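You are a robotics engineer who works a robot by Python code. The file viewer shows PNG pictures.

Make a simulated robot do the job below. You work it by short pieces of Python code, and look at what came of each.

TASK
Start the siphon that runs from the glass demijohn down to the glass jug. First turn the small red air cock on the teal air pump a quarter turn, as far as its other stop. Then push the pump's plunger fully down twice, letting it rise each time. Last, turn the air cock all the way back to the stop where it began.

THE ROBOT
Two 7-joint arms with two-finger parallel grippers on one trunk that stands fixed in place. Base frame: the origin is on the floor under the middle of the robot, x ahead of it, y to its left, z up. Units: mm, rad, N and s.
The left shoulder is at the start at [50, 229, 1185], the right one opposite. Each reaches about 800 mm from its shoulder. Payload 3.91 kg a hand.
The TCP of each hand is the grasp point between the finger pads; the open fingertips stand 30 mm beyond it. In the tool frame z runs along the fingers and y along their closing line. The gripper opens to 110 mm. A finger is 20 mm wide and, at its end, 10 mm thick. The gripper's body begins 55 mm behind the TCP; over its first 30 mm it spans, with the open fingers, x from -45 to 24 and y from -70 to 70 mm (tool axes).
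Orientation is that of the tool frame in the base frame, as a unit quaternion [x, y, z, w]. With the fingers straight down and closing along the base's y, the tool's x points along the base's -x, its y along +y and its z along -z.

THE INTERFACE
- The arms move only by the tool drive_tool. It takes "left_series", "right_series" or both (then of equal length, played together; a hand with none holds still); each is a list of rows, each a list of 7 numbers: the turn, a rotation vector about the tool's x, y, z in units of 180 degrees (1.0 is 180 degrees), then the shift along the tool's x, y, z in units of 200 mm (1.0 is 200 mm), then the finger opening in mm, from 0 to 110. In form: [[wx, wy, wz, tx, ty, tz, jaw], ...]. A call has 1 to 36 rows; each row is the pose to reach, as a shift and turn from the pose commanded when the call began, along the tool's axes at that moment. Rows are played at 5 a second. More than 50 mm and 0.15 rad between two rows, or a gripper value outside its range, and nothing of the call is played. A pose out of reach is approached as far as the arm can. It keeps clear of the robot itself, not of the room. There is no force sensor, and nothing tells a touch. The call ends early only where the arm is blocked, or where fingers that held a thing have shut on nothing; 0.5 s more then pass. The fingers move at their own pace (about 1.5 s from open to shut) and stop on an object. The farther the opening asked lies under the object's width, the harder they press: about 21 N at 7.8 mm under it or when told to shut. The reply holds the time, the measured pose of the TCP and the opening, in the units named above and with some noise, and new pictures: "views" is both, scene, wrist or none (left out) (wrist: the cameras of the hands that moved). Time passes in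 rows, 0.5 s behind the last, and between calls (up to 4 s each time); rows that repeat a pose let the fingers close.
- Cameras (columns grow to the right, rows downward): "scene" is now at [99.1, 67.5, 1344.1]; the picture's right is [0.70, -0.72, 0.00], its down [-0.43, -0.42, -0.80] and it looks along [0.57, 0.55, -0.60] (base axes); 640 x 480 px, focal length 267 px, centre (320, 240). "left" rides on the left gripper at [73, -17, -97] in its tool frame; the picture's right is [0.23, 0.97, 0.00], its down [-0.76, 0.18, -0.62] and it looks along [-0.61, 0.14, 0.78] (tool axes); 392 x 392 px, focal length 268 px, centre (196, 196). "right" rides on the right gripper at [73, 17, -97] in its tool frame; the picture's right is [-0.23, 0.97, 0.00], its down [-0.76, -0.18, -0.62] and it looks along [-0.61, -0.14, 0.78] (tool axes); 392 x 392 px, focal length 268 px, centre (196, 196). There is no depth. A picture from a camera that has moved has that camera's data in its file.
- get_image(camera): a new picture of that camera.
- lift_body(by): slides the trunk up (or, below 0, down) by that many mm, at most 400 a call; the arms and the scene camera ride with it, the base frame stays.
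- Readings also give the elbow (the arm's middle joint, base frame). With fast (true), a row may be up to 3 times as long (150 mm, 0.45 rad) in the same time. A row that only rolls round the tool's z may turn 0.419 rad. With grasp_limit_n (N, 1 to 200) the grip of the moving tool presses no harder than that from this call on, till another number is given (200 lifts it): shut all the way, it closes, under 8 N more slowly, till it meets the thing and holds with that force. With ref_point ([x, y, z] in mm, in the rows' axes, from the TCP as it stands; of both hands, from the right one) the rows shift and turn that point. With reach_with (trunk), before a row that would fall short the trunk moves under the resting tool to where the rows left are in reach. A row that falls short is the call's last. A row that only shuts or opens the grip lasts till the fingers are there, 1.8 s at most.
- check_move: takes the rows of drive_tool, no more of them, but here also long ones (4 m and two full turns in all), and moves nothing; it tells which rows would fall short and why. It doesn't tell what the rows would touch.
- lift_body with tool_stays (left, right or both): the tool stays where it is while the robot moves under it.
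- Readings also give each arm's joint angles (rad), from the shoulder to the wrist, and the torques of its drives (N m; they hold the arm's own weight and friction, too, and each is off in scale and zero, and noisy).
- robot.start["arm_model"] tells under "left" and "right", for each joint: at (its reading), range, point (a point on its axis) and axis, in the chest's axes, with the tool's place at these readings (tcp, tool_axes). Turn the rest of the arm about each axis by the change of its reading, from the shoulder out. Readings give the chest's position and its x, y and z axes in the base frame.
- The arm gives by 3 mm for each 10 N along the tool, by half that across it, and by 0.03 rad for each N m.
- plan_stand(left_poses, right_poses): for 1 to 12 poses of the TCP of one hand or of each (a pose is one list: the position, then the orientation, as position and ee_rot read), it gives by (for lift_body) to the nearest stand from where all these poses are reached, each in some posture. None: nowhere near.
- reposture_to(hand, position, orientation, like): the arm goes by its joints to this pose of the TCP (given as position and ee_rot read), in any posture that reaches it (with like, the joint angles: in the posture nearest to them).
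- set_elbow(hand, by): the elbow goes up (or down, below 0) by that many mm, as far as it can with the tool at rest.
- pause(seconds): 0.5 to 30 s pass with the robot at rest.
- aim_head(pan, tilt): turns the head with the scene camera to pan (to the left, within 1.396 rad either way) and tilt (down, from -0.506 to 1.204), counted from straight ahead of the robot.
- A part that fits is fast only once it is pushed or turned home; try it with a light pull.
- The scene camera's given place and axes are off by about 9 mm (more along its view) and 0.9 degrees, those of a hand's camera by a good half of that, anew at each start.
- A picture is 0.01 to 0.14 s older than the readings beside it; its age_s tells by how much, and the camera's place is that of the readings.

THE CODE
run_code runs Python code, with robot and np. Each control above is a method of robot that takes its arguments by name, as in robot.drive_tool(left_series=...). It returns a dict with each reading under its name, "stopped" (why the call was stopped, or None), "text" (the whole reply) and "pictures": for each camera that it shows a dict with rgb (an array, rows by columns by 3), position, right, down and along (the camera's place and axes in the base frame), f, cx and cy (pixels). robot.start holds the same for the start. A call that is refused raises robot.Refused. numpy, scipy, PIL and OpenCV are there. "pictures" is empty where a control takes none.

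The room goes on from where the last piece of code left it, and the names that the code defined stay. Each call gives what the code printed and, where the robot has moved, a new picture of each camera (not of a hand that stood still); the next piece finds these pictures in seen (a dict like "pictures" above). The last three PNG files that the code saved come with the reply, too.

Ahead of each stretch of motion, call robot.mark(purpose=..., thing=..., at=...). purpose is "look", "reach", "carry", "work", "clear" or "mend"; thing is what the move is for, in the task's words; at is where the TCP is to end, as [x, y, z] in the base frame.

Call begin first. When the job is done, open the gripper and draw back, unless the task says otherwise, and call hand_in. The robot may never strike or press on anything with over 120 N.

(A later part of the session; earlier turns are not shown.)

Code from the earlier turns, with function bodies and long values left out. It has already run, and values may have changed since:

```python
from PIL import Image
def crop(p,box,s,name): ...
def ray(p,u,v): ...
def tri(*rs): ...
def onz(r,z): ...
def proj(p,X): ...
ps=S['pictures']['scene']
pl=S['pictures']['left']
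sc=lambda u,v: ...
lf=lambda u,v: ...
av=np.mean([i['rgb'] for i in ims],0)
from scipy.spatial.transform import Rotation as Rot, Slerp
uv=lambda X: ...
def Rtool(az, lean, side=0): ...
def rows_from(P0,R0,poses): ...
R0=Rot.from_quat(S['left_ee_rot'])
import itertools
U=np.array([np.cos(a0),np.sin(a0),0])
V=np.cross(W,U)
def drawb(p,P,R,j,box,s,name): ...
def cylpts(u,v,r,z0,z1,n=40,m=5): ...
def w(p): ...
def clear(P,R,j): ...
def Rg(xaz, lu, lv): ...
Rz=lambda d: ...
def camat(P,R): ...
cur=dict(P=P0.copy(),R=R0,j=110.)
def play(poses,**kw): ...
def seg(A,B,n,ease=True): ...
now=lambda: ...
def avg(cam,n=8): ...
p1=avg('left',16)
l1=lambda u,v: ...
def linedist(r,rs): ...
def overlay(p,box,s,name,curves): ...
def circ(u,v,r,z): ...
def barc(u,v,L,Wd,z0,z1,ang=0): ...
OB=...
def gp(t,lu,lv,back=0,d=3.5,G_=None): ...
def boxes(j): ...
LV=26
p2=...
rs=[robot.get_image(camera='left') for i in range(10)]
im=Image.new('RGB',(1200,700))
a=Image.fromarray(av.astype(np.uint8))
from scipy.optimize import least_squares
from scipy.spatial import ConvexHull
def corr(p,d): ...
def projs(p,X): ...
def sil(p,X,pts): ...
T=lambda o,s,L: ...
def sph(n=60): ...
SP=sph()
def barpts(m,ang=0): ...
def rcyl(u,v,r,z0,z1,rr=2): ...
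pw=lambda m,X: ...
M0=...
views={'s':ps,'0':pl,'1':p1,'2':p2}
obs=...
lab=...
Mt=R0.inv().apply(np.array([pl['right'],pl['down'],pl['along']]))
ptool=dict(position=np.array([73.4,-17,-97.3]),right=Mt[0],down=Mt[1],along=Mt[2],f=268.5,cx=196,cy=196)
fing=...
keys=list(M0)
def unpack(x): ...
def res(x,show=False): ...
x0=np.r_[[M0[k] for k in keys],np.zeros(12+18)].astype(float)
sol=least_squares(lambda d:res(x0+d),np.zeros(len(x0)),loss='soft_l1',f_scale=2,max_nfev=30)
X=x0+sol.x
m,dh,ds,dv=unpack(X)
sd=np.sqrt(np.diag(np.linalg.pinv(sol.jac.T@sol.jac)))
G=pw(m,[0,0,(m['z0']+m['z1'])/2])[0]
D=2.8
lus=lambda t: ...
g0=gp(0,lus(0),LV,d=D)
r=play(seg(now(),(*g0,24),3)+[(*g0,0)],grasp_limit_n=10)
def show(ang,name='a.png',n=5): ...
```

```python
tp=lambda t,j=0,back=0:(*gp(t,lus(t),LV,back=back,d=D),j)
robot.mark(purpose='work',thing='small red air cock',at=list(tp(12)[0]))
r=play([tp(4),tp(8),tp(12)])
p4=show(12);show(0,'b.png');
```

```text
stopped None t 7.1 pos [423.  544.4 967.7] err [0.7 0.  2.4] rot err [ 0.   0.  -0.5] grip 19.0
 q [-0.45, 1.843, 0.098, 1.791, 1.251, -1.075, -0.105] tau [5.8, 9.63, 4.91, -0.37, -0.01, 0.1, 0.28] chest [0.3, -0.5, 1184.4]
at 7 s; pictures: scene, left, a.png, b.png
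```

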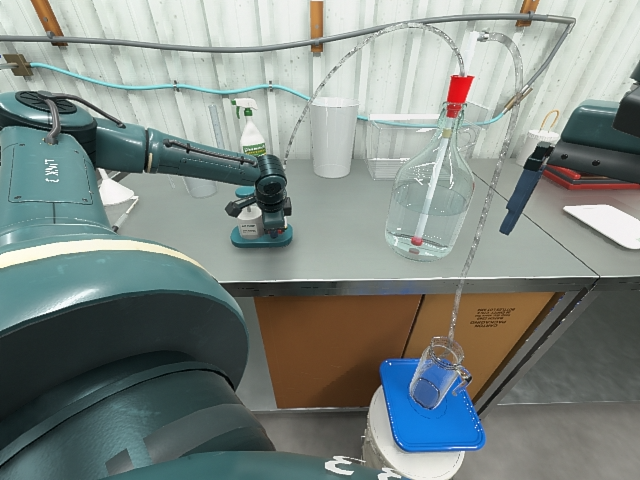

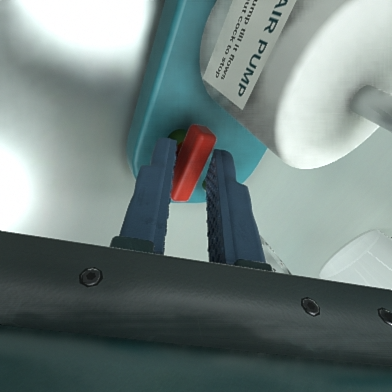

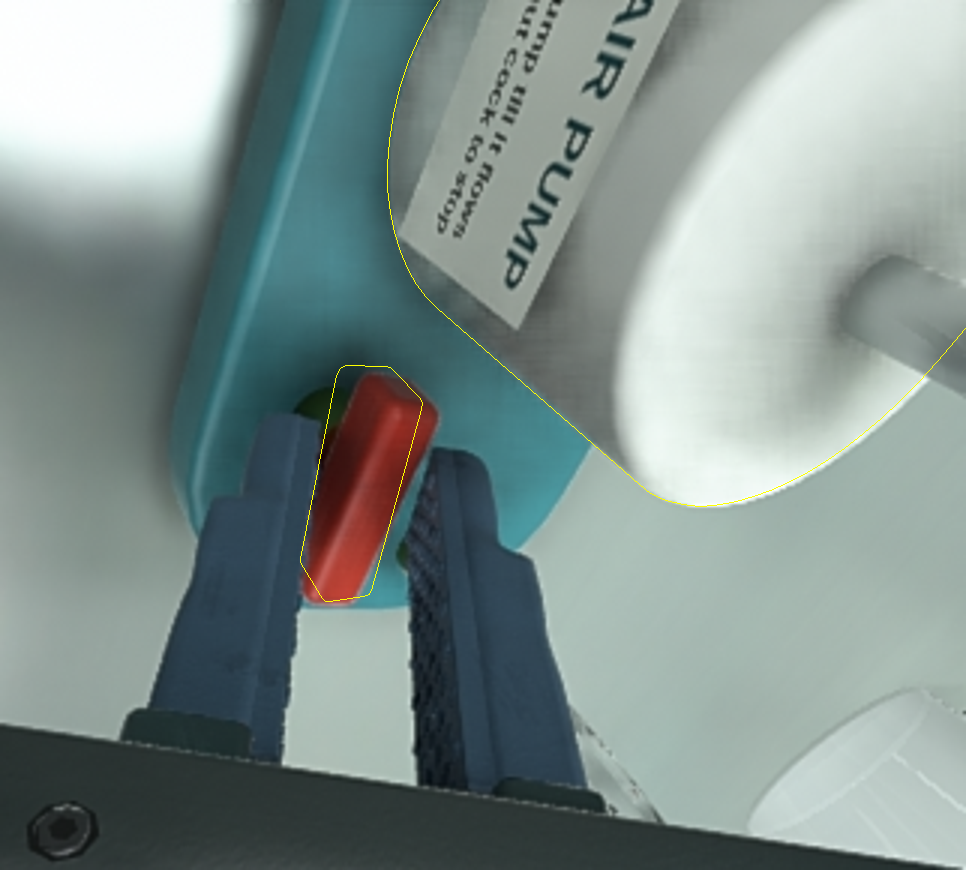

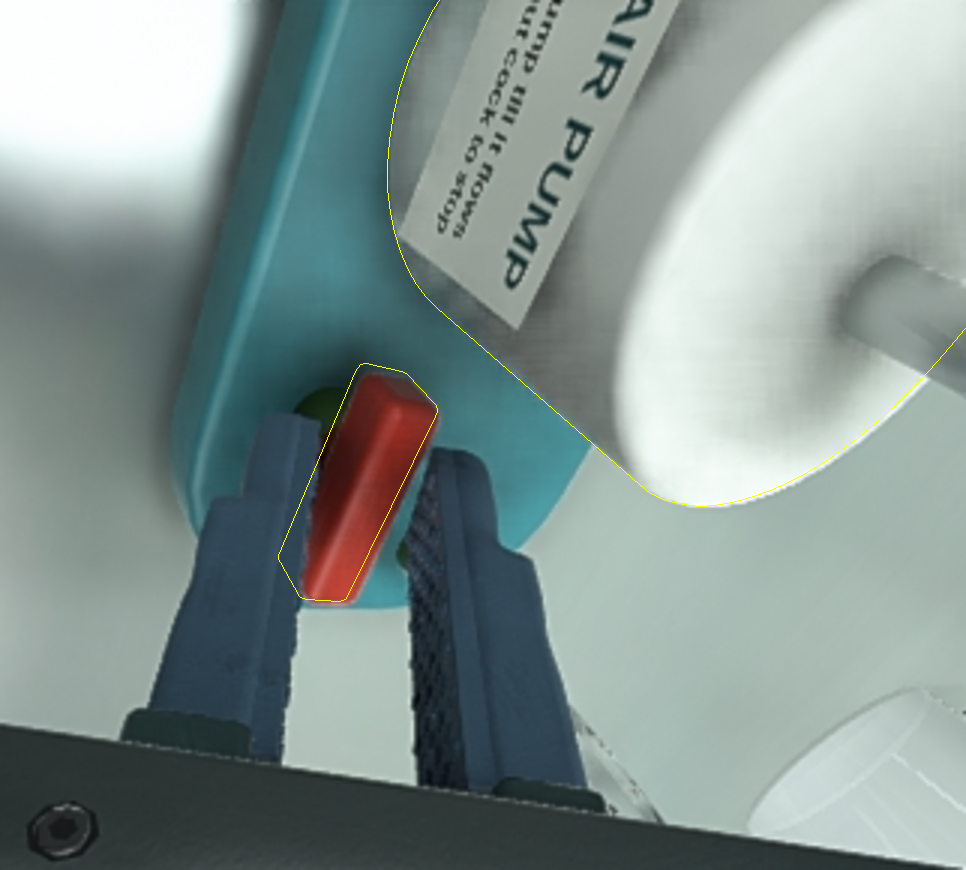

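```python
print('lu       0    10    15    20    25    30    35    40')
for t in (-15,-30,-45,-60,-75,-95):
    print('t',t)
    for lv in (5,10,15,20,26):
        s=''
        for lu in (0,10,15,20,25,30,35,40):
            c=clear(*gp(t,lu,lv,d=D),16);k=min(c,key=c.get);s+='%5.0f%s'%(c[k],k[0])
        print('  %2d'%lv,s)
```

```text
lu       0    10    15    20    25    30    35    40
t -15
   5    -8h  -14h  -14h  -14h   -8h   -2h    4h   10b
  10    -7h   -7h   -7h   -7h   -7h   -3h    4h   11h
  15     1h    0h    0h    0h    0h    1h    5h   11h
  20     9h    8h    8h    8h    9h    9h   11h   15h
  26    15k   17b   17b   17b   17b   17b   18b   17b
t -30
   5   -11h  -11h  -11h   -6h    1h    8h   16h   16b
  10    -3h   -3h   -3h   -3h    0h    8h   15h   18b
  15     0k    4h    5h    5h    6h   10h   16h   18b
  20     6k   13h   13h   13h   14h   16h   18b   17b
  26    15k   19c   19b   19b   19b   18b   18b   18b
t -45
   5   -10h   -9h   -2h    5h   12h   16c   17c   18c
  10    -3h   -3h   -2h    5h   12h   16c   16c   17c
  15    -4k    6h    6h    9h   14h   16c   16c   17c
  20    -5k    6k   12k   15c   15c   16c   16c   16c
  26     0k    7k   13k   16c   16c   16c   16c   16c
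t -60
   5   -12h    1h    9h   12c   12c   12c   13c   14c
  10    -5h    1h    8h   11c   11c   12c   12c   13c
  15    -6k    2k    7k   11c   11c   11c   12c   12c
  20    -8k   -0k    5k   11k   11c   11c   12c   12c
  26    -7k   -2k    4k   10k   12c   12c   12c   12c
t -75
   5    -9k    5c    6c    8c   10c   10c   11c   11c
  10    -9k    4c    6c    9c    9c    9c   10c   10c
  15    -9k    3c    6c    6k    9c    9c    9c   10c
  20    -9k   -3k   -2k    3k    9c    9c    9c    9c
  26    -9k   -7k   -4k    1k    7c   10c    9c    9c
t -95
   5   -22k  -11k   -3k    2c    4c    5c    6c    8c
  10   -23k  -10k   -2k    2c    2c    4c    6c    8c
  15   -22k  -10k   -1c   -1c    1c    3c    5c    8c
  20   -23k  -10k   -4c   -2c   -0c    2c    5c    6c
  26   -23k   -9k   -7k   -5k   -4k   -0k    2c    3c
at 7 s; pictures: none, as the robot has not moved
```

```python
TS=[-100,-90,-75,-60,-45,-30,-15,0,15]
lus=lambda t:float(np.interp(t,TS,[34,34,32,29,24,17,9,1.5,0]))
lvs=lambda t:float(np.interp(t,TS,[0,0,3,9,15,21,25,26,26]))
tp=lambda t,j=0,back=0:(*gp(t,lus(t),lvs(t),back=back,d=D),j)
for t in (0,-15,-30,-45,-60,-75,-90,-97):print(t,{k:float(v) for k,v in clear(*tp(t,16)).items()})
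print(clear(*tp(-92,24)))
chk=robot.check_move(left_series=rows_from(cur['P'],cur['R'],[tp(t) for t in range(5,-100,-7)]))['text'];print(chk)
robot.mark(purpose='work',thing='small red air cock',at=list(tp(-15)[0]))
r=play([tp(t) for t in (6,-1,-8,-15)])
p5=show(-15)
```

```text
0 {'hose': 12.8, 'barb': 17.9, 'cyl': 15.4, 'knob': 13.8}
-15 {'hose': 16.6, 'barb': 17.4, 'cyl': 19.5, 'knob': 28.1}
-30 {'hose': 14.8, 'barb': 19.0, 'cyl': 19.1, 'knob': 24.3}
-45 {'hose': 13.3, 'barb': 19.5, 'cyl': 15.4, 'knob': 24.9}
-60 {'hose': 20.7, 'barb': 17.6, 'cyl': 11.7, 'knob': 27.1}
-75 {'hose': 20.7, 'barb': 17.9, 'cyl': 10.7, 'knob': 28.2}
-90 {'hose': 23.6, 'barb': 20.9, 'cyl': 8.9, 'knob': 28.0}
-97 {'hose': 25.6, 'barb': 22.9, 'cyl': 6.7, 'knob': 23.7}
{'hose': np.float64(23.4), 'barb': np.float64(20.7), 'cyl': np.float64(5.0), 'knob': np.float64(27.3)}
every row is in reach
stopped None t 8.6 pos [421.1 545.1 968.8] err [0.1 0.  3.6] rot err [ 0.1 -0.   0.2] grip 15.3
 q [-0.325, 1.796, 0.0, 1.813, 1.223, -1.054, -0.543] tau [4.92, 10.04, 4.77, 0.0, 0.04, 0.23, -0.08] chest [0.0, -0.6, 1184.3]
at 9 s; pictures: scene, left, a.png
```

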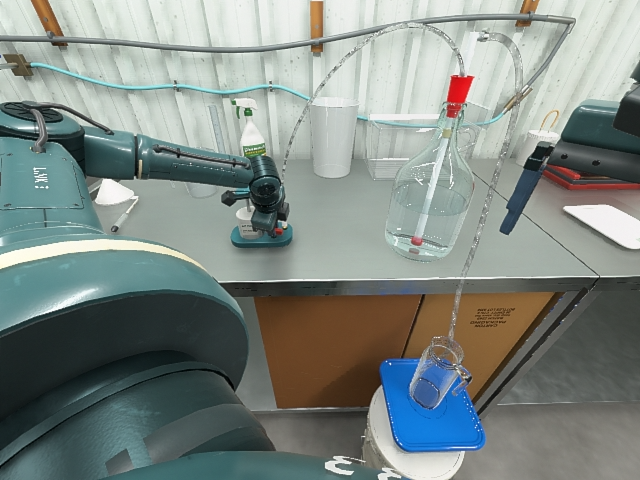

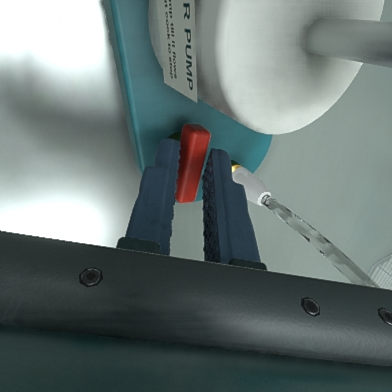

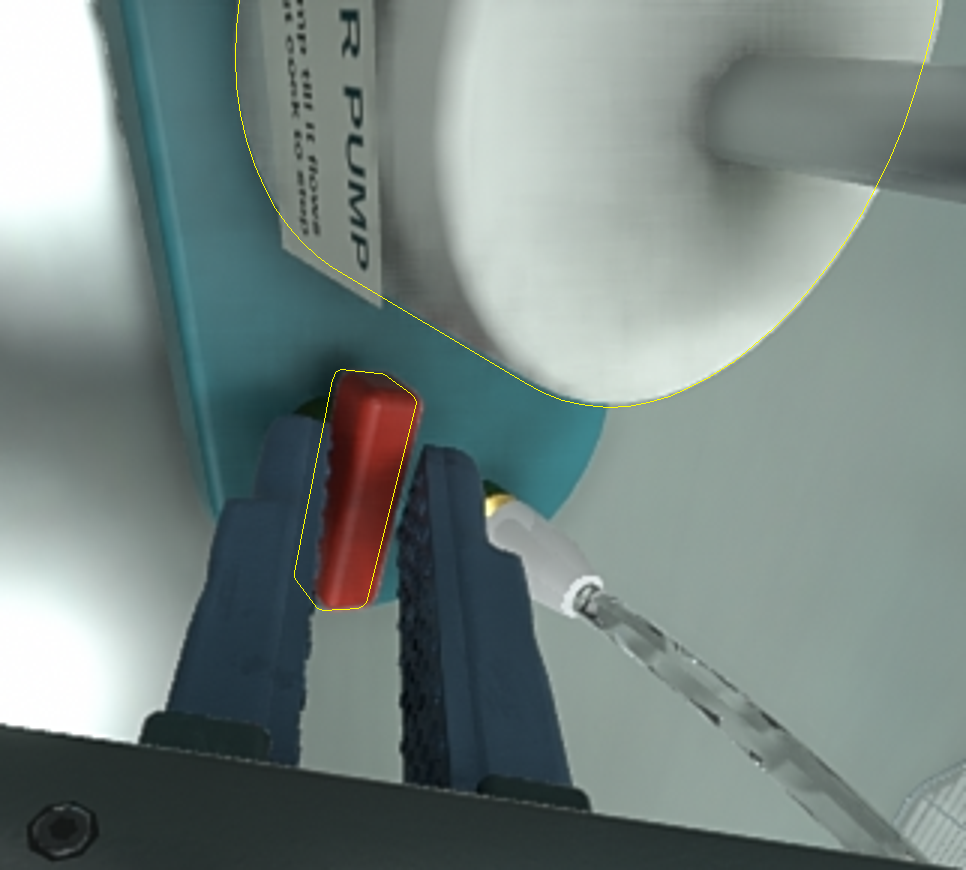

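```python
robot.mark(purpose='work',thing='small red air cock',at=list(tp(-95)[0]))
r=play([tp(t) for t in (-20,-26,-32.5,-39,-45.5,-52,-58.5,-65,-71.5,-78,-84,-89,-92.5,-95)])
p6=show(-90)
s6=avg('scene',6);crop(s6,(215,150,325,260),8,'b.png');crop(s6,(390,300,490,420),7,'c.png')
```

```text
stopped None t 11.9 pos [416.1 545.1 965.6] err [-1.   0.4  2.2] rot err [ 0.2 -0.   0.7] grip 14.2
 q [-0.234, 2.005, -0.325, 1.922, 1.059, -0.698, -1.637] tau [5.63, 9.08, 4.25, -0.97, -0.5, 0.47, -0.24] chest [-0.2, 0.1, 1184.6]
at 12 s; pictures: scene, left, a.png, b.png, c.png
```

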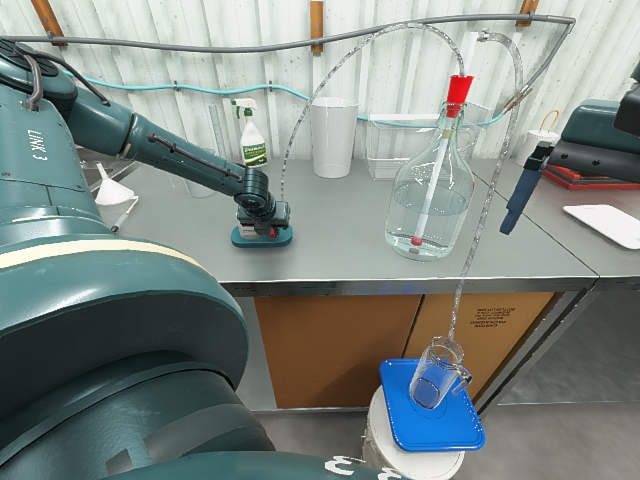

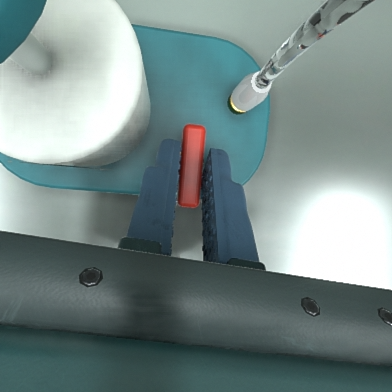

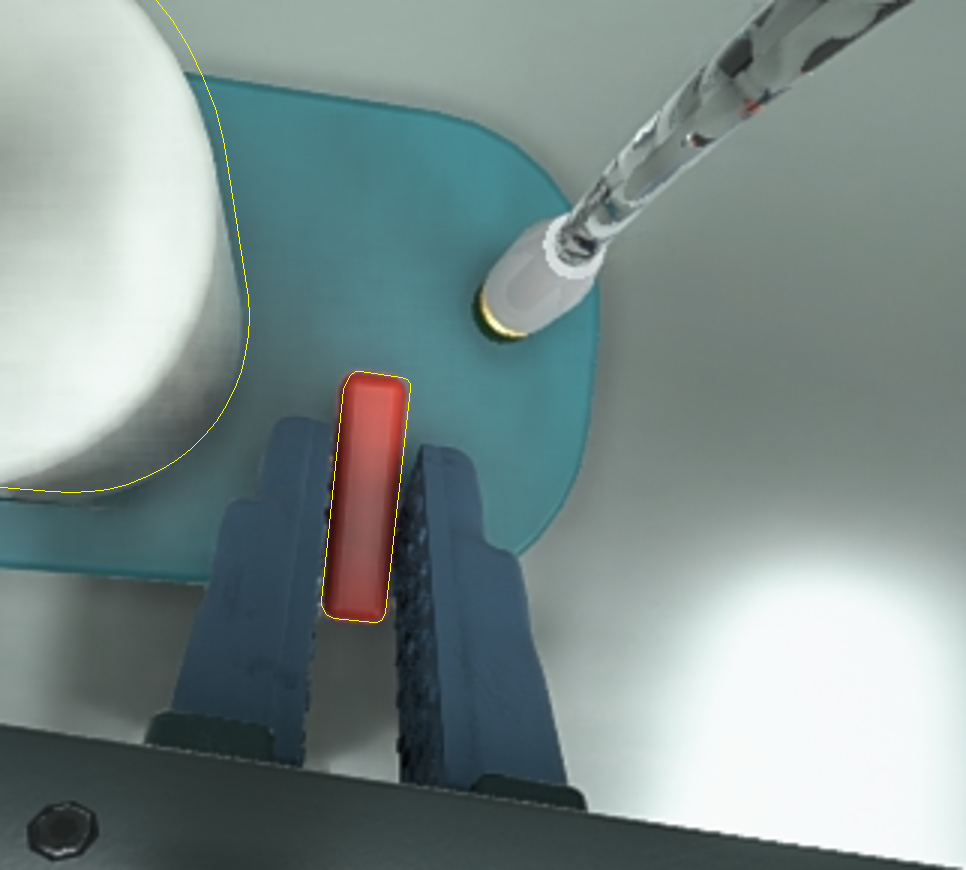

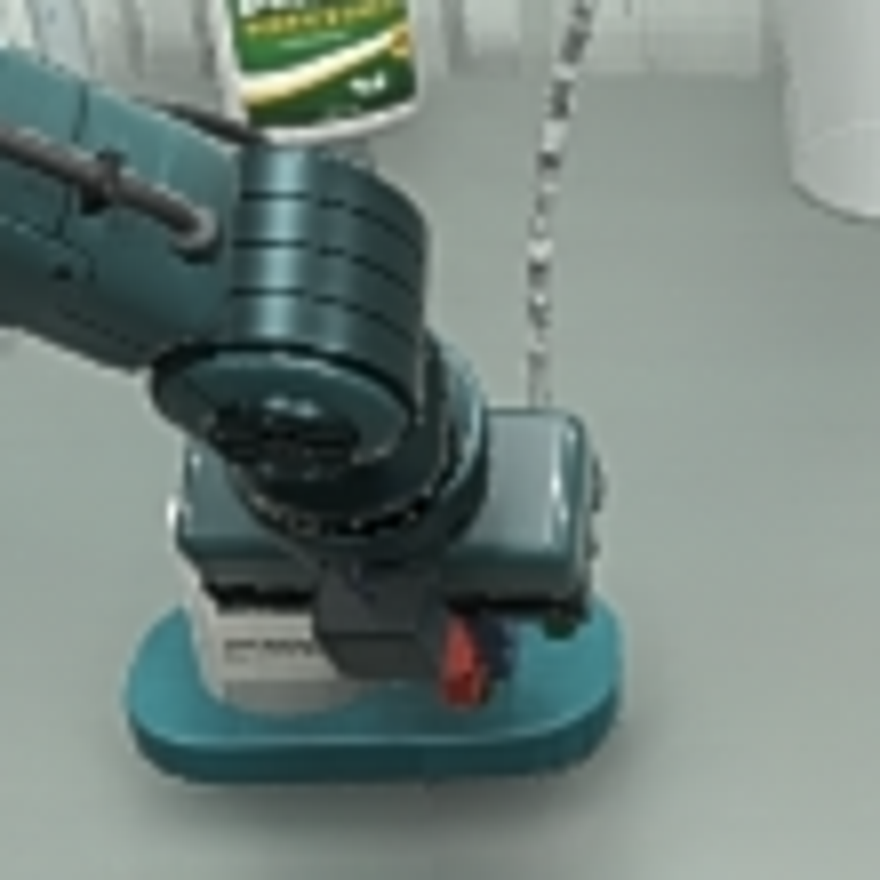

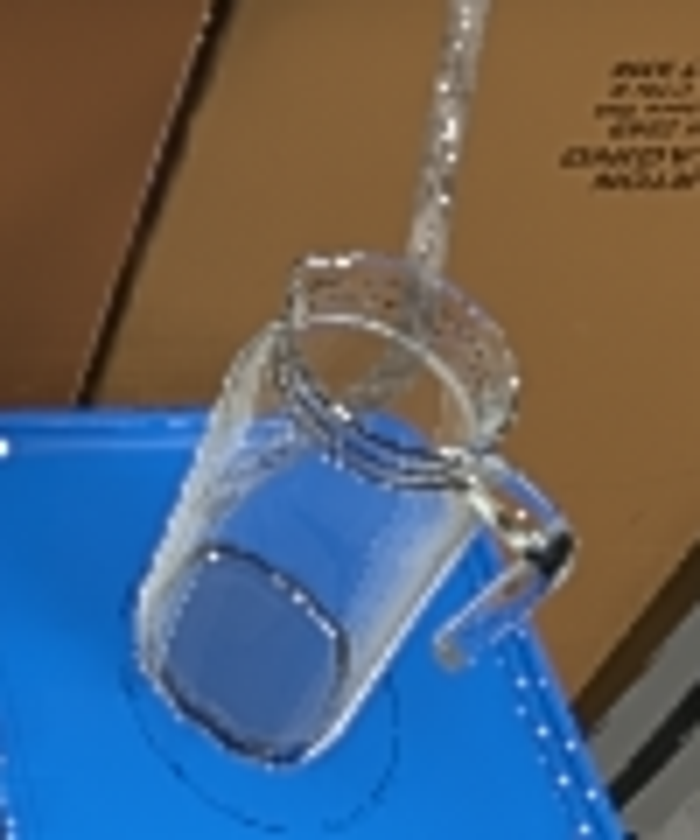

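```python
from math import comb
def bez(ctrl,Ra,Rb,n,jf,rs=lambda s:s):
    ctrl=np.array(ctrl,float);k=len(ctrl)-1
    tt=np.linspace(0,1,400);cur_=sum(comb(k,i)*(tt**i*(1-tt)**(k-i))[:,None]*ctrl[i] for i in range(k+1))
    L=np.r_[0,np.cumsum(np.linalg.norm(np.diff(cur_,axis=0),axis=1))];L/=L[-1]
    sl=Slerp([0,1],Rot.concatenate([Ra,Rb]));out=[]
    for i in range(1,n+1):
        s=i/n;s=min(1,0.4*s+0.6*(3*s*s-2*s**3))
        out.append((np.array([np.interp(s,L,cur_[:,a]) for a in range(3)]),sl(float(np.clip(rs(s),0,1))),float(jf(s))))
    return out
K=pw(m,[m['cu']-1,m['cv'],m['kz1']])[0]
RP=Rg(90,0,0)
top=K+[0,0,30]
hover=top+[0,0,9]
Pn,Rn,_=now()
rel=tp(-92,23)
path=[(Pn,Rn,23)]+bez([Pn,Pn-Rn.apply([0,0,70]),w([-25,-45,1110])[0],hover+[0,0,25]-15*V+8*U,hover],Rn,RP,10,lambda s:np.interp(s,[0,.2,.7,1],[23,23,0,0]))
for p in path:print(uv(p[0]),round(p[2]),{k:float(v) for k,v in clear(*p).items()})
chk=robot.check_move(left_series=rows_from(cur['P'],cur['R'],path+[(top-[0,0,65],RP,0)]))['text'];print(chk)
if 'every row' in chk and min(min(clear(*p).values()) for p in path)>3:
    robot.mark(purpose='clear',thing='small red air cock',at=list(Pn))
    r=play(path[:1])
    robot.mark(purpose='reach',thing="pump's plunger",at=list(hover))
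    r=play(path[1:])
    p7=show(-90);s7=avg('scene',6);crop(s7,(205,150,315,260),8,'b.png')
```

```text
[ -1.8 -17.9 963.4] 23 {'hose': 24.6, 'barb': 21.9, 'cyl': 4.4, 'knob': 25.4}
[ -2.5 -23.6 973. ] 23 {'hose': 30.7, 'barb': 28.3, 'cyl': 7.4, 'knob': 25.9}
[ -4.2 -30.6 988.2] 23 {'hose': 38.3, 'barb': 37.4, 'cyl': 10.7, 'knob': 30.0}
[  -7.2  -36.3 1008.3] 21 {'hose': 45.4, 'barb': 52.2, 'cyl': 14.0, 'knob': 34.0}
[ -12.   -38.9 1031.6] 15 {'hose': 50.9, 'barb': 70.7, 'cyl': 28.1, 'knob': 28.1}
[ -18.9  -36.7 1055.8] 9 {'hose': 55.0, 'barb': 90.4, 'cyl': 47.9, 'knob': 24.3}
[ -27.9  -28.6 1078. ] 3 {'hose': 47.2, 'barb': 109.0, 'cyl': 66.2, 'knob': 15.5}
[ -38.7  -14.7 1094. ] 0 {'hose': 40.0, 'barb': 122.9, 'cyl': 79.4, 'knob': 16.7}
[ -49.5    2.2 1099.7] 0 {'hose': 41.6, 'barb': 128.8, 'cyl': 85.0, 'knob': 20.1}
[ -57.4   16.2 1095.4] 0 {'hose': 46.8, 'barb': 127.3, 'cyl': 82.3, 'knob': 16.7}
[ -61.2   23.4 1087.8] 0 {'hose': 47.9, 'barb': 122.6, 'cyl': 76.5, 'knob': 13.3}
every row is in reach
stopped None t 12.5 pos [416.7 544.3 963.8] err [-0.4 -0.4  0.4] rot err [0.1 0.1 0.2] grip 23.3
 q [-0.239, 2.0, -0.321, 1.918, 1.054, -0.696, -1.642] tau [6.65, 10.95, 4.58, -1.17, -0.37, 0.07, -0.08] chest [0.2, 0.4, 1184.5]
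stopped None t 15.0 pos [ 403.1  616.  1088.3] err [-1.1  0.2  0.5] rot err [-0.2 -0.1  0. ] grip 0.0
 q [-0.415, 2.089, 0.019, 1.155, 2.194, -1.398, -2.71] tau [8.13, 11.98, 4.22, -2.4, -0.08, 0.02, -0.01] chest [0.3, 0.5, 1184.9]
at 15 s; pictures: scene, left, a.png, b.png
```

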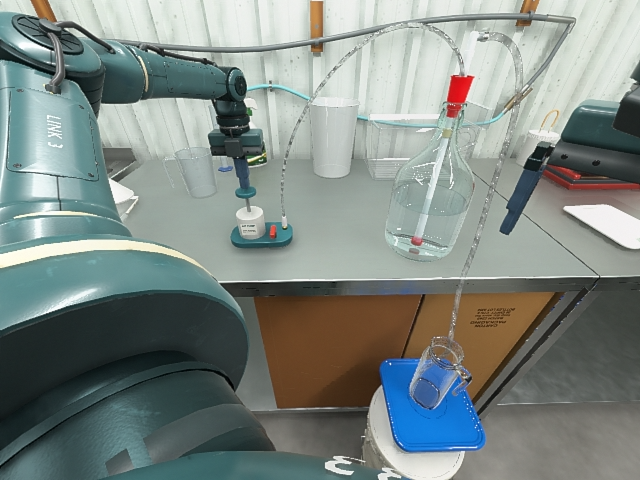

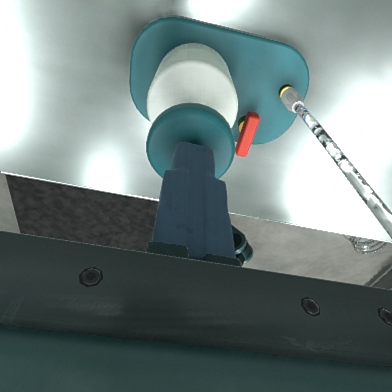

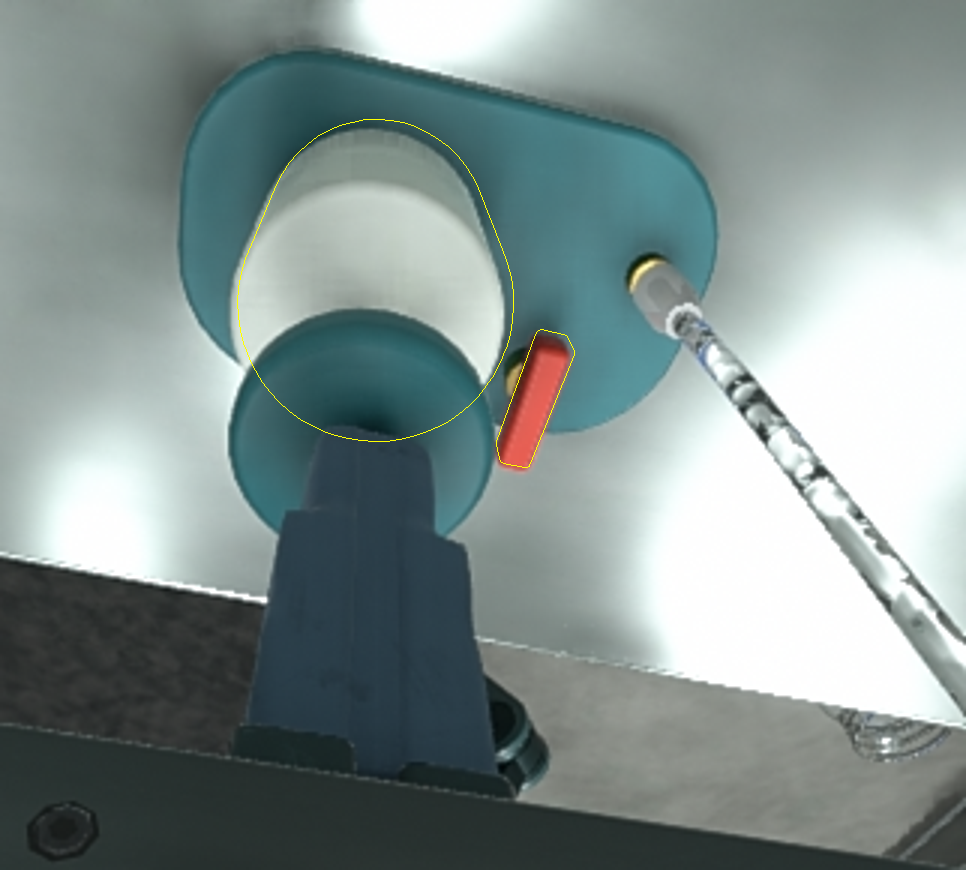

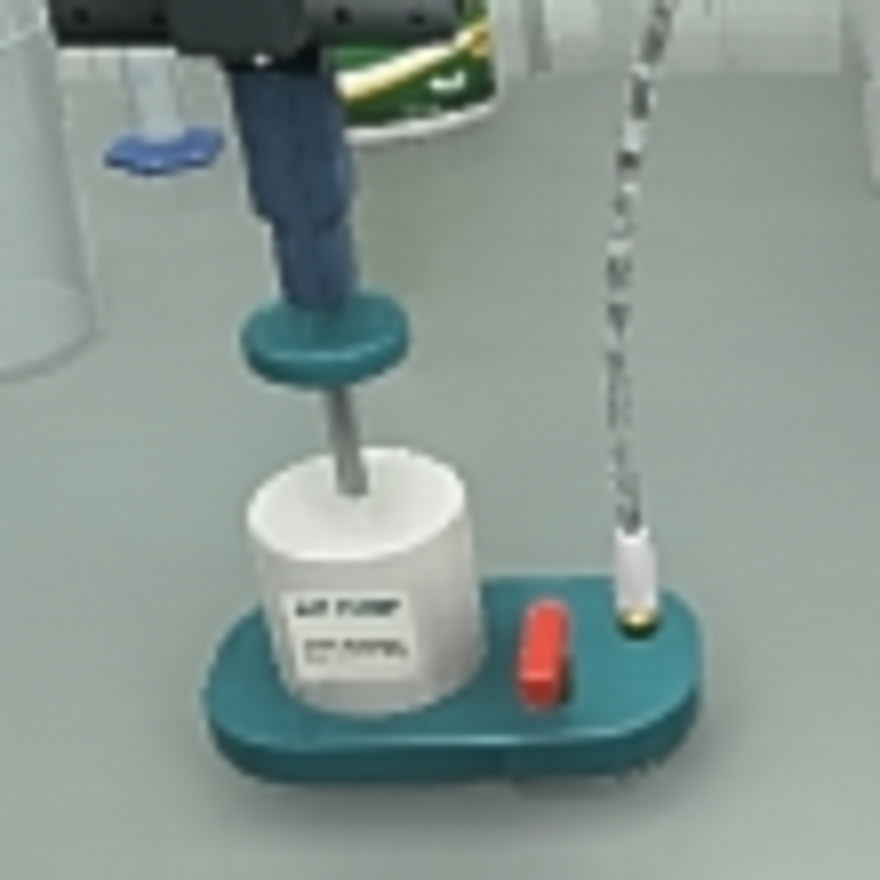

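```python
pp=lambda d:(top-[0,0,d],RP,0)
robot.mark(purpose='work',thing="pump's plunger",at=list(pp(56)[0]))
r=play([pp(d) for d in (-1,10,23,36,47,54)])
d=54;got=top[2]-r['left_position'][2];print('depth',got)
while r['stopped'] is None and d-got<13 and d<68:
    d+=6;r=play([pp(d)]);g2=top[2]-r['left_position'][2];print('cmd',d,'depth',g2)
    moved=g2-got;got=g2
    if moved<2:break
p8=avg('left',1);s8=avg('scene',1);crop(s8,(205,150,315,260),8,'a.png');crop(p8,(70,0,392,290),3,'b.png')
if r['stopped'] is None:
    robot.mark(purpose='work',thing="pump's plunger",at=list(pp(-6)[0]))
    r=play([pp(x) for x in (50,37,23,10,0,-6)])
    s9=avg('scene',1);crop(s9,(205,150,315,260),8,'c.png')
else: print(r['text'])
```

```text
stopped None t 16.6 pos [ 402.9  615.7 1037.6] err [-1.3 -0.1 12.8] rot err [ 0.3 -0.2  0.2] grip 0.0
 q [-0.506, 2.047, 0.021, 1.192, 2.173, -1.278, -2.691] tau [1.44, 5.04, 1.43, 0.77, 0.6, 1.42, -0.09] chest [-1.8, -1.7, 1185.1]
depth 41.20629910080879
stopped None t 17.1 pos [ 402.8  615.5 1037.6] err [-1.4 -0.3 18.8] rot err [ 0.5 -0.4  0. ] grip 0.0
 q [-0.506, 2.046, 0.021, 1.196, 2.168, -1.272, -2.69] tau [-1.9, 1.79, 0.19, 3.01, 0.98, 1.38, -0.04] chest [-2.2, -2.9, 1184.6]
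cmd 60 depth 41.20629910080879
stopped None t 18.8 pos [ 404.   615.9 1085.9] err [-0.2  0.1  1.1] rot err [-0.1 -0.   0. ] grip 0.0
 q [-0.414, 2.091, 0.009, 1.162, 2.197, -1.386, -2.707] tau [7.95, 11.82, 4.33, -2.78, -0.07, -0.03, -0.06] chest [-0.4, -0.5, 1184.7]
at 19 s; pictures: scene, left, a.png, b.png, c.png
```

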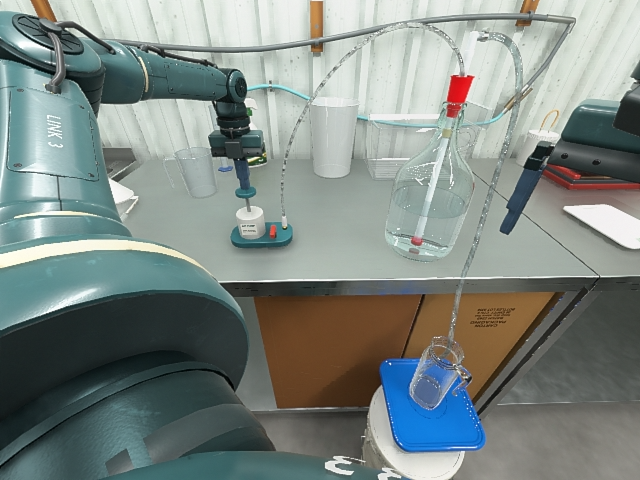

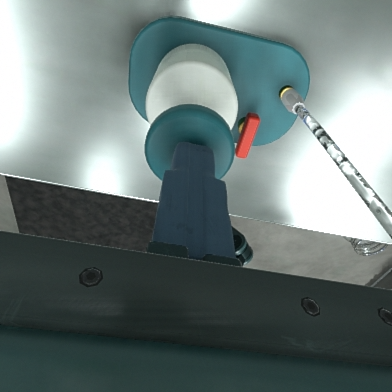

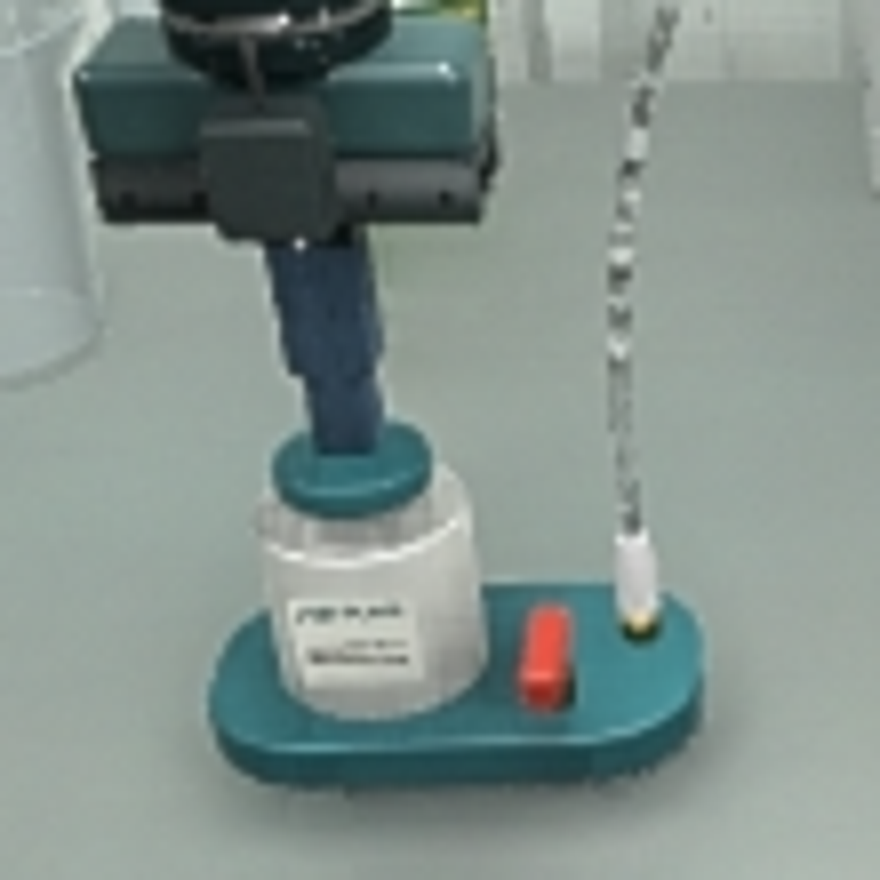

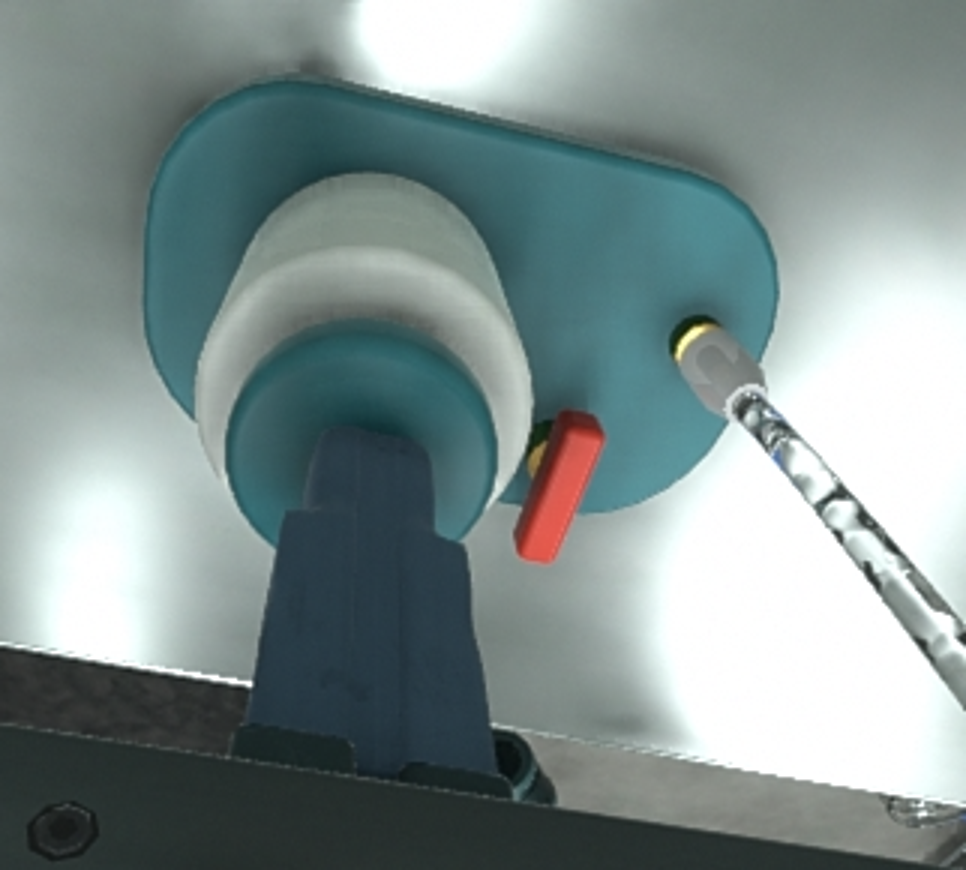

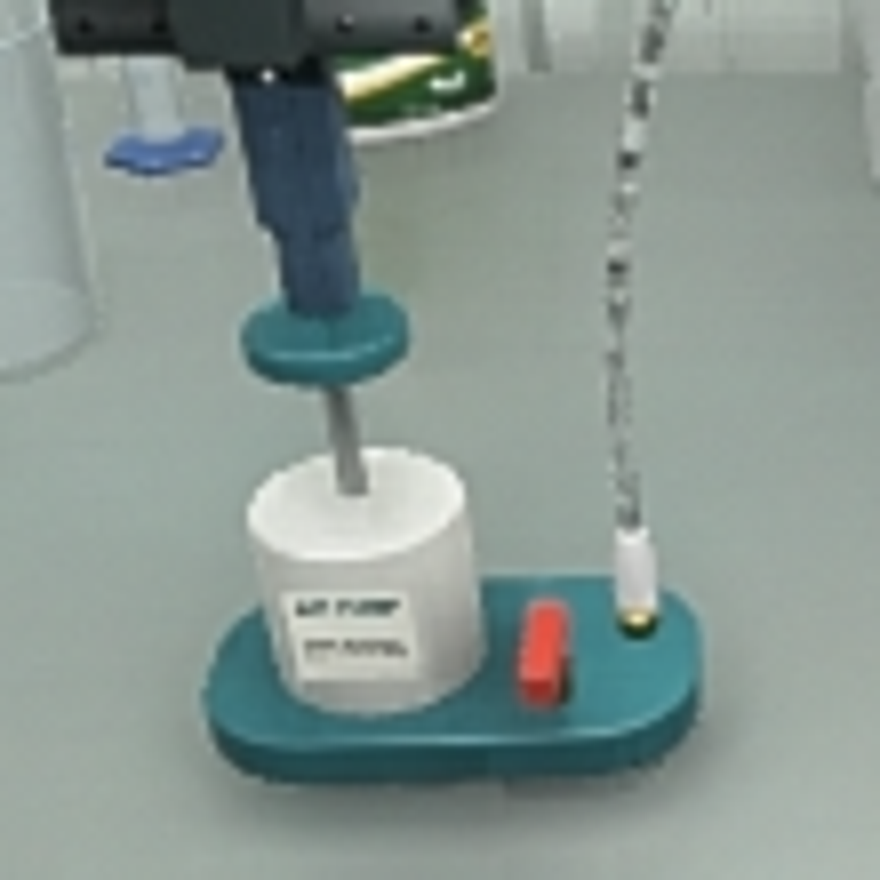

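```python
robot.mark(purpose='work',thing="pump's plunger",at=list(pp(54)[0]))
r=play([pp(d) for d in (1,12,24,36,47,54)])
got=top[2]-r['left_position'][2];print('depth',got)
assert got>39.3 and r['stopped'] is None
robot.mark(purpose='work',thing="pump's plunger",at=list(pp(-9)[0]))
r=play([pp(x) for x in (45,32,17,2,-9)])
s10=avg('scene',3)
Pg,Rgr,_=tp(-90)
path=bez([hover,hover+[0,0,22]-15*V+8*U,w([-25,-45,1108])[0],Pg-Rgr.apply([0,0,70]),Pg],RP,Rgr,11,lambda s:np.interp(s,[0,.1,.55,1],[0,0,23,23]),rs=lambda s:s/0.92)
cl=[float(min(clear(*p).values())) for p in path];print(cl)
assert min(cl)>3
robot.mark(purpose='reach',thing='small red air cock',at=list(Pg))
r=play(path)
p11=show(-90,n=2);s11=avg('scene',4)
def strip(L,box,s,name):
    ims=[Image.fromarray(np.asarray(p['rgb']).astype(np.uint8)).crop(box) for p in L];w_,h_=ims[0].width*s,ims[0].height*s
    o=Image.new('RGB',(w_*len(L),h_))
    for i,im in enumerate(ims):o.paste(im.resize((w_,h_),Image.BICUBIC),(i*w_,0))
    o.save(name)
strip([s7,s9,s10,s11],(400,300,480,420),5,'b.png');strip([s7,s10],(215,165,305,255),6,'c.png')
```

```text
stopped None t 20.3 pos [ 403.1  616.2 1037.1] err [-1.1  0.4 12.3] rot err [ 0.3 -0.4  0.2] grip 0.0
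 q [-0.492, 2.051, 0.005, 1.199, 2.182, -1.271, -2.695] tau [1.25, 4.92, 1.45, 0.49, 0.35, 0.88, -0.01] chest [-1.2, -1.5, 1185.2]
depth 41.70629910080879
stopped None t 21.8 pos [ 401.6  616.6 1088.9] err [-2.6  0.8  1.1] rot err [-0.1 -0.   0.3] grip 0.0
 q [-0.407, 2.098, 0.0, 1.159, 2.206, -1.391, -2.714] tau [7.7, 12.64, 4.28, -2.98, 0.0, -0.03, -0.04] chest [-0.1, -1.0, 1185.4]
[15.7, 18.3, 16.6, 11.2, 18.2, 26.6, 21.4, 13.9, 11.0, 7.6, 6.2]
stopped None t 24.4 pos [416.5 543.1 963.7] err [-1.5 -0.6  0.3] rot err [ 0.1  0.2 -0.1] grip 23.4
 q [-0.344, 2.096, -0.284, 1.918, 1.068, -0.674, -1.487] tau [6.48, 10.03, 4.36, -1.75, -0.43, -0.2, 0.03] chest [-0.1, -1.0, 1185.2]
at 24 s; pictures: scene, left, a.png, b.png, c.png
```

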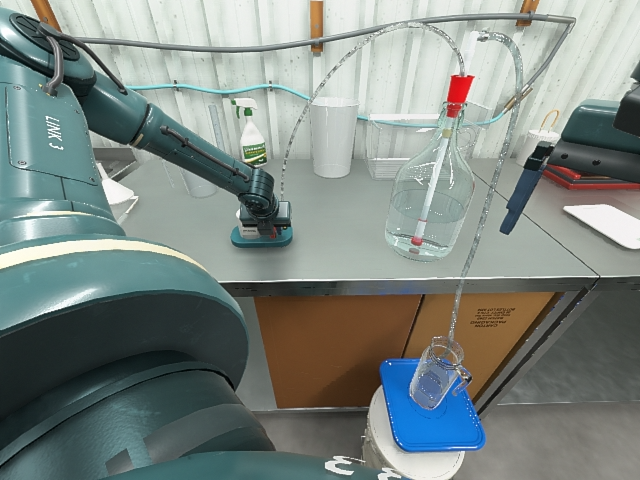

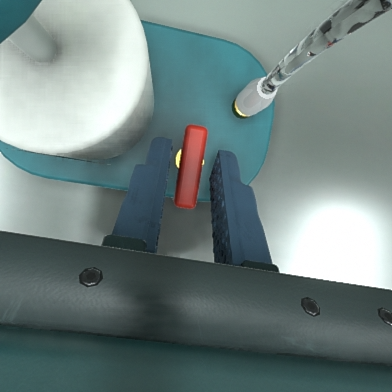

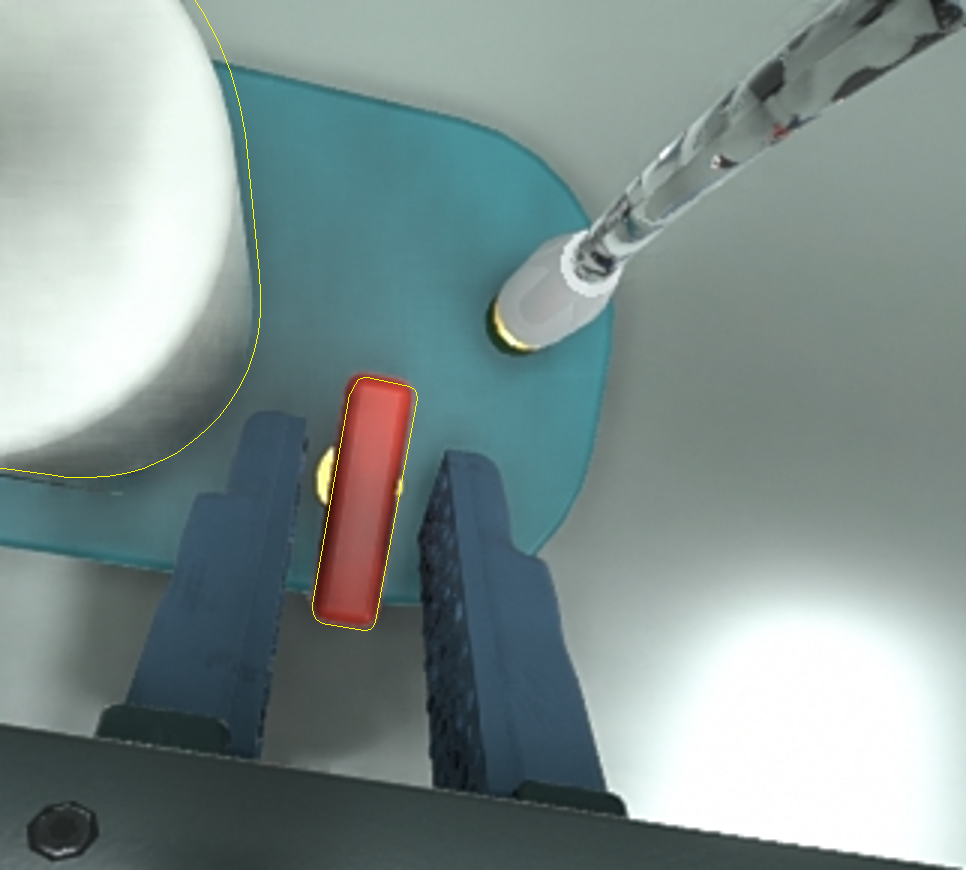

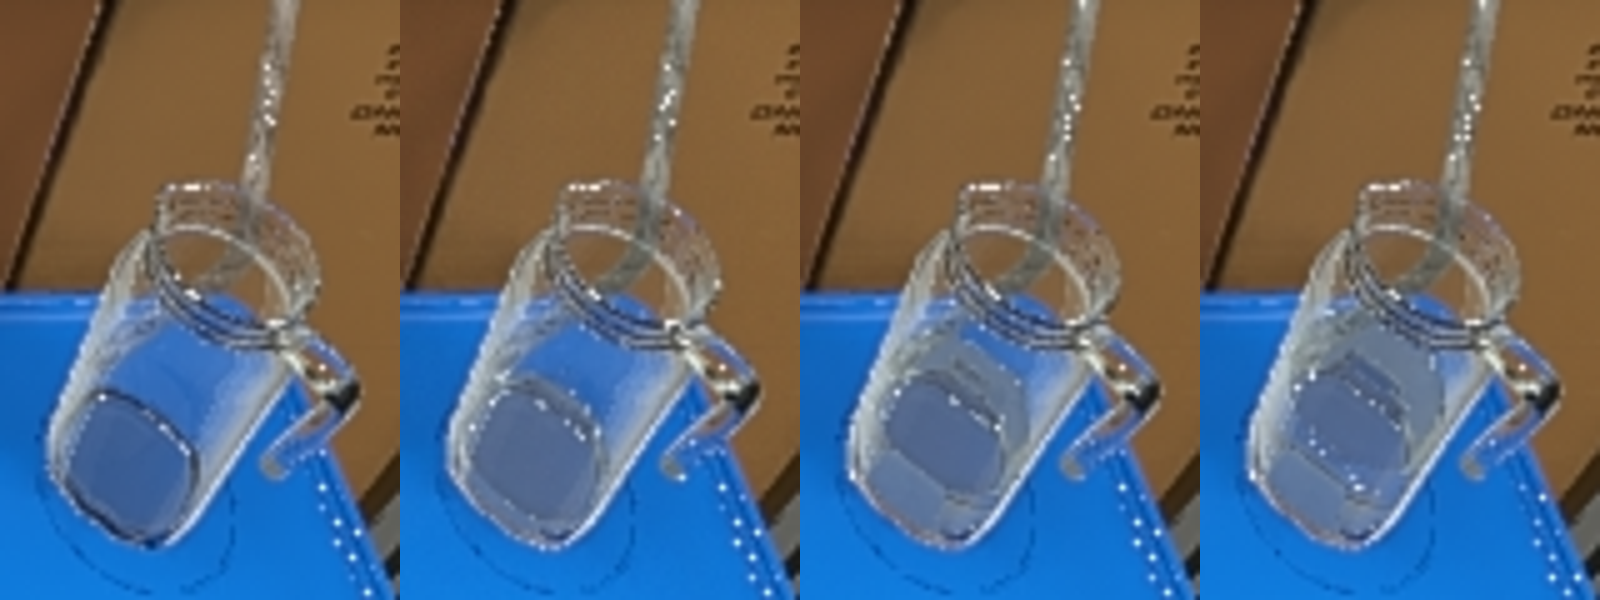

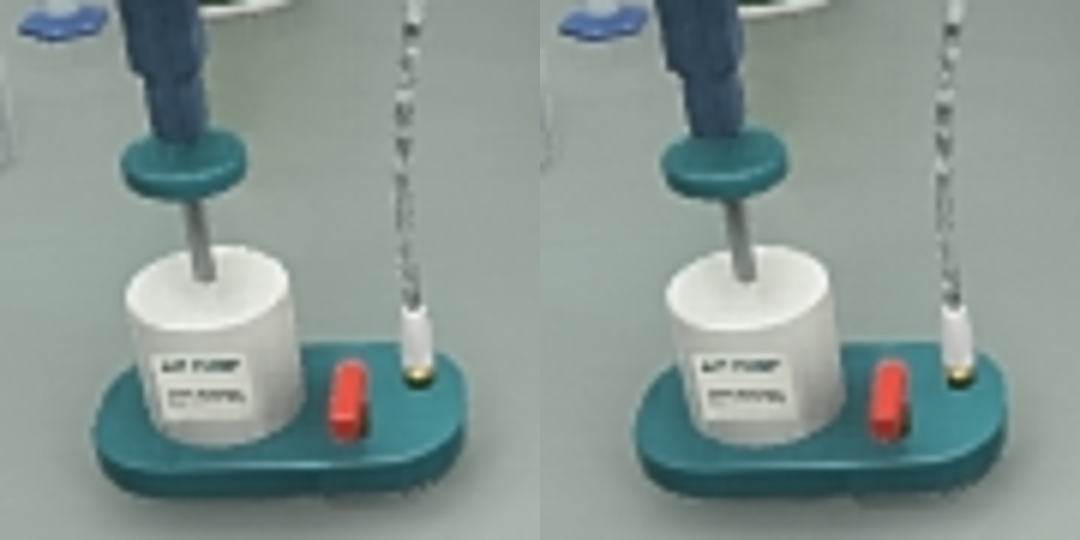

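```python
robot.mark(purpose='work',thing='small red air cock',at=list(tp(6)[0]))
r=play([tp(t) for t in (-90,-85,-78.5,-72,-65,-58.5,-52,-45.5,-39,-32.5,-26,-19,-12,-5.5,0,3.5,6)],grasp_limit_n=10)
p12=show(0,n=3);s12=avg('scene',4)
strip([s11,s12],(400,300,480,420),5,'b.png')
```

```text
stopped None t 28.9 pos [421.7 544.7 966.5] err [ 0.2 -0.2  1.2] rot err [ 0.1  0.2 -0.6] grip 16.6
 q [-0.377, 1.874, -0.012, 1.803, 1.276, -0.993, -0.195] tau [7.01, 10.0, 5.19, -0.6, -0.08, -0.13, 0.19] chest [-0.1, -0.9, 1185.4]
at 29 s; pictures: scene, left, a.png, b.png
```

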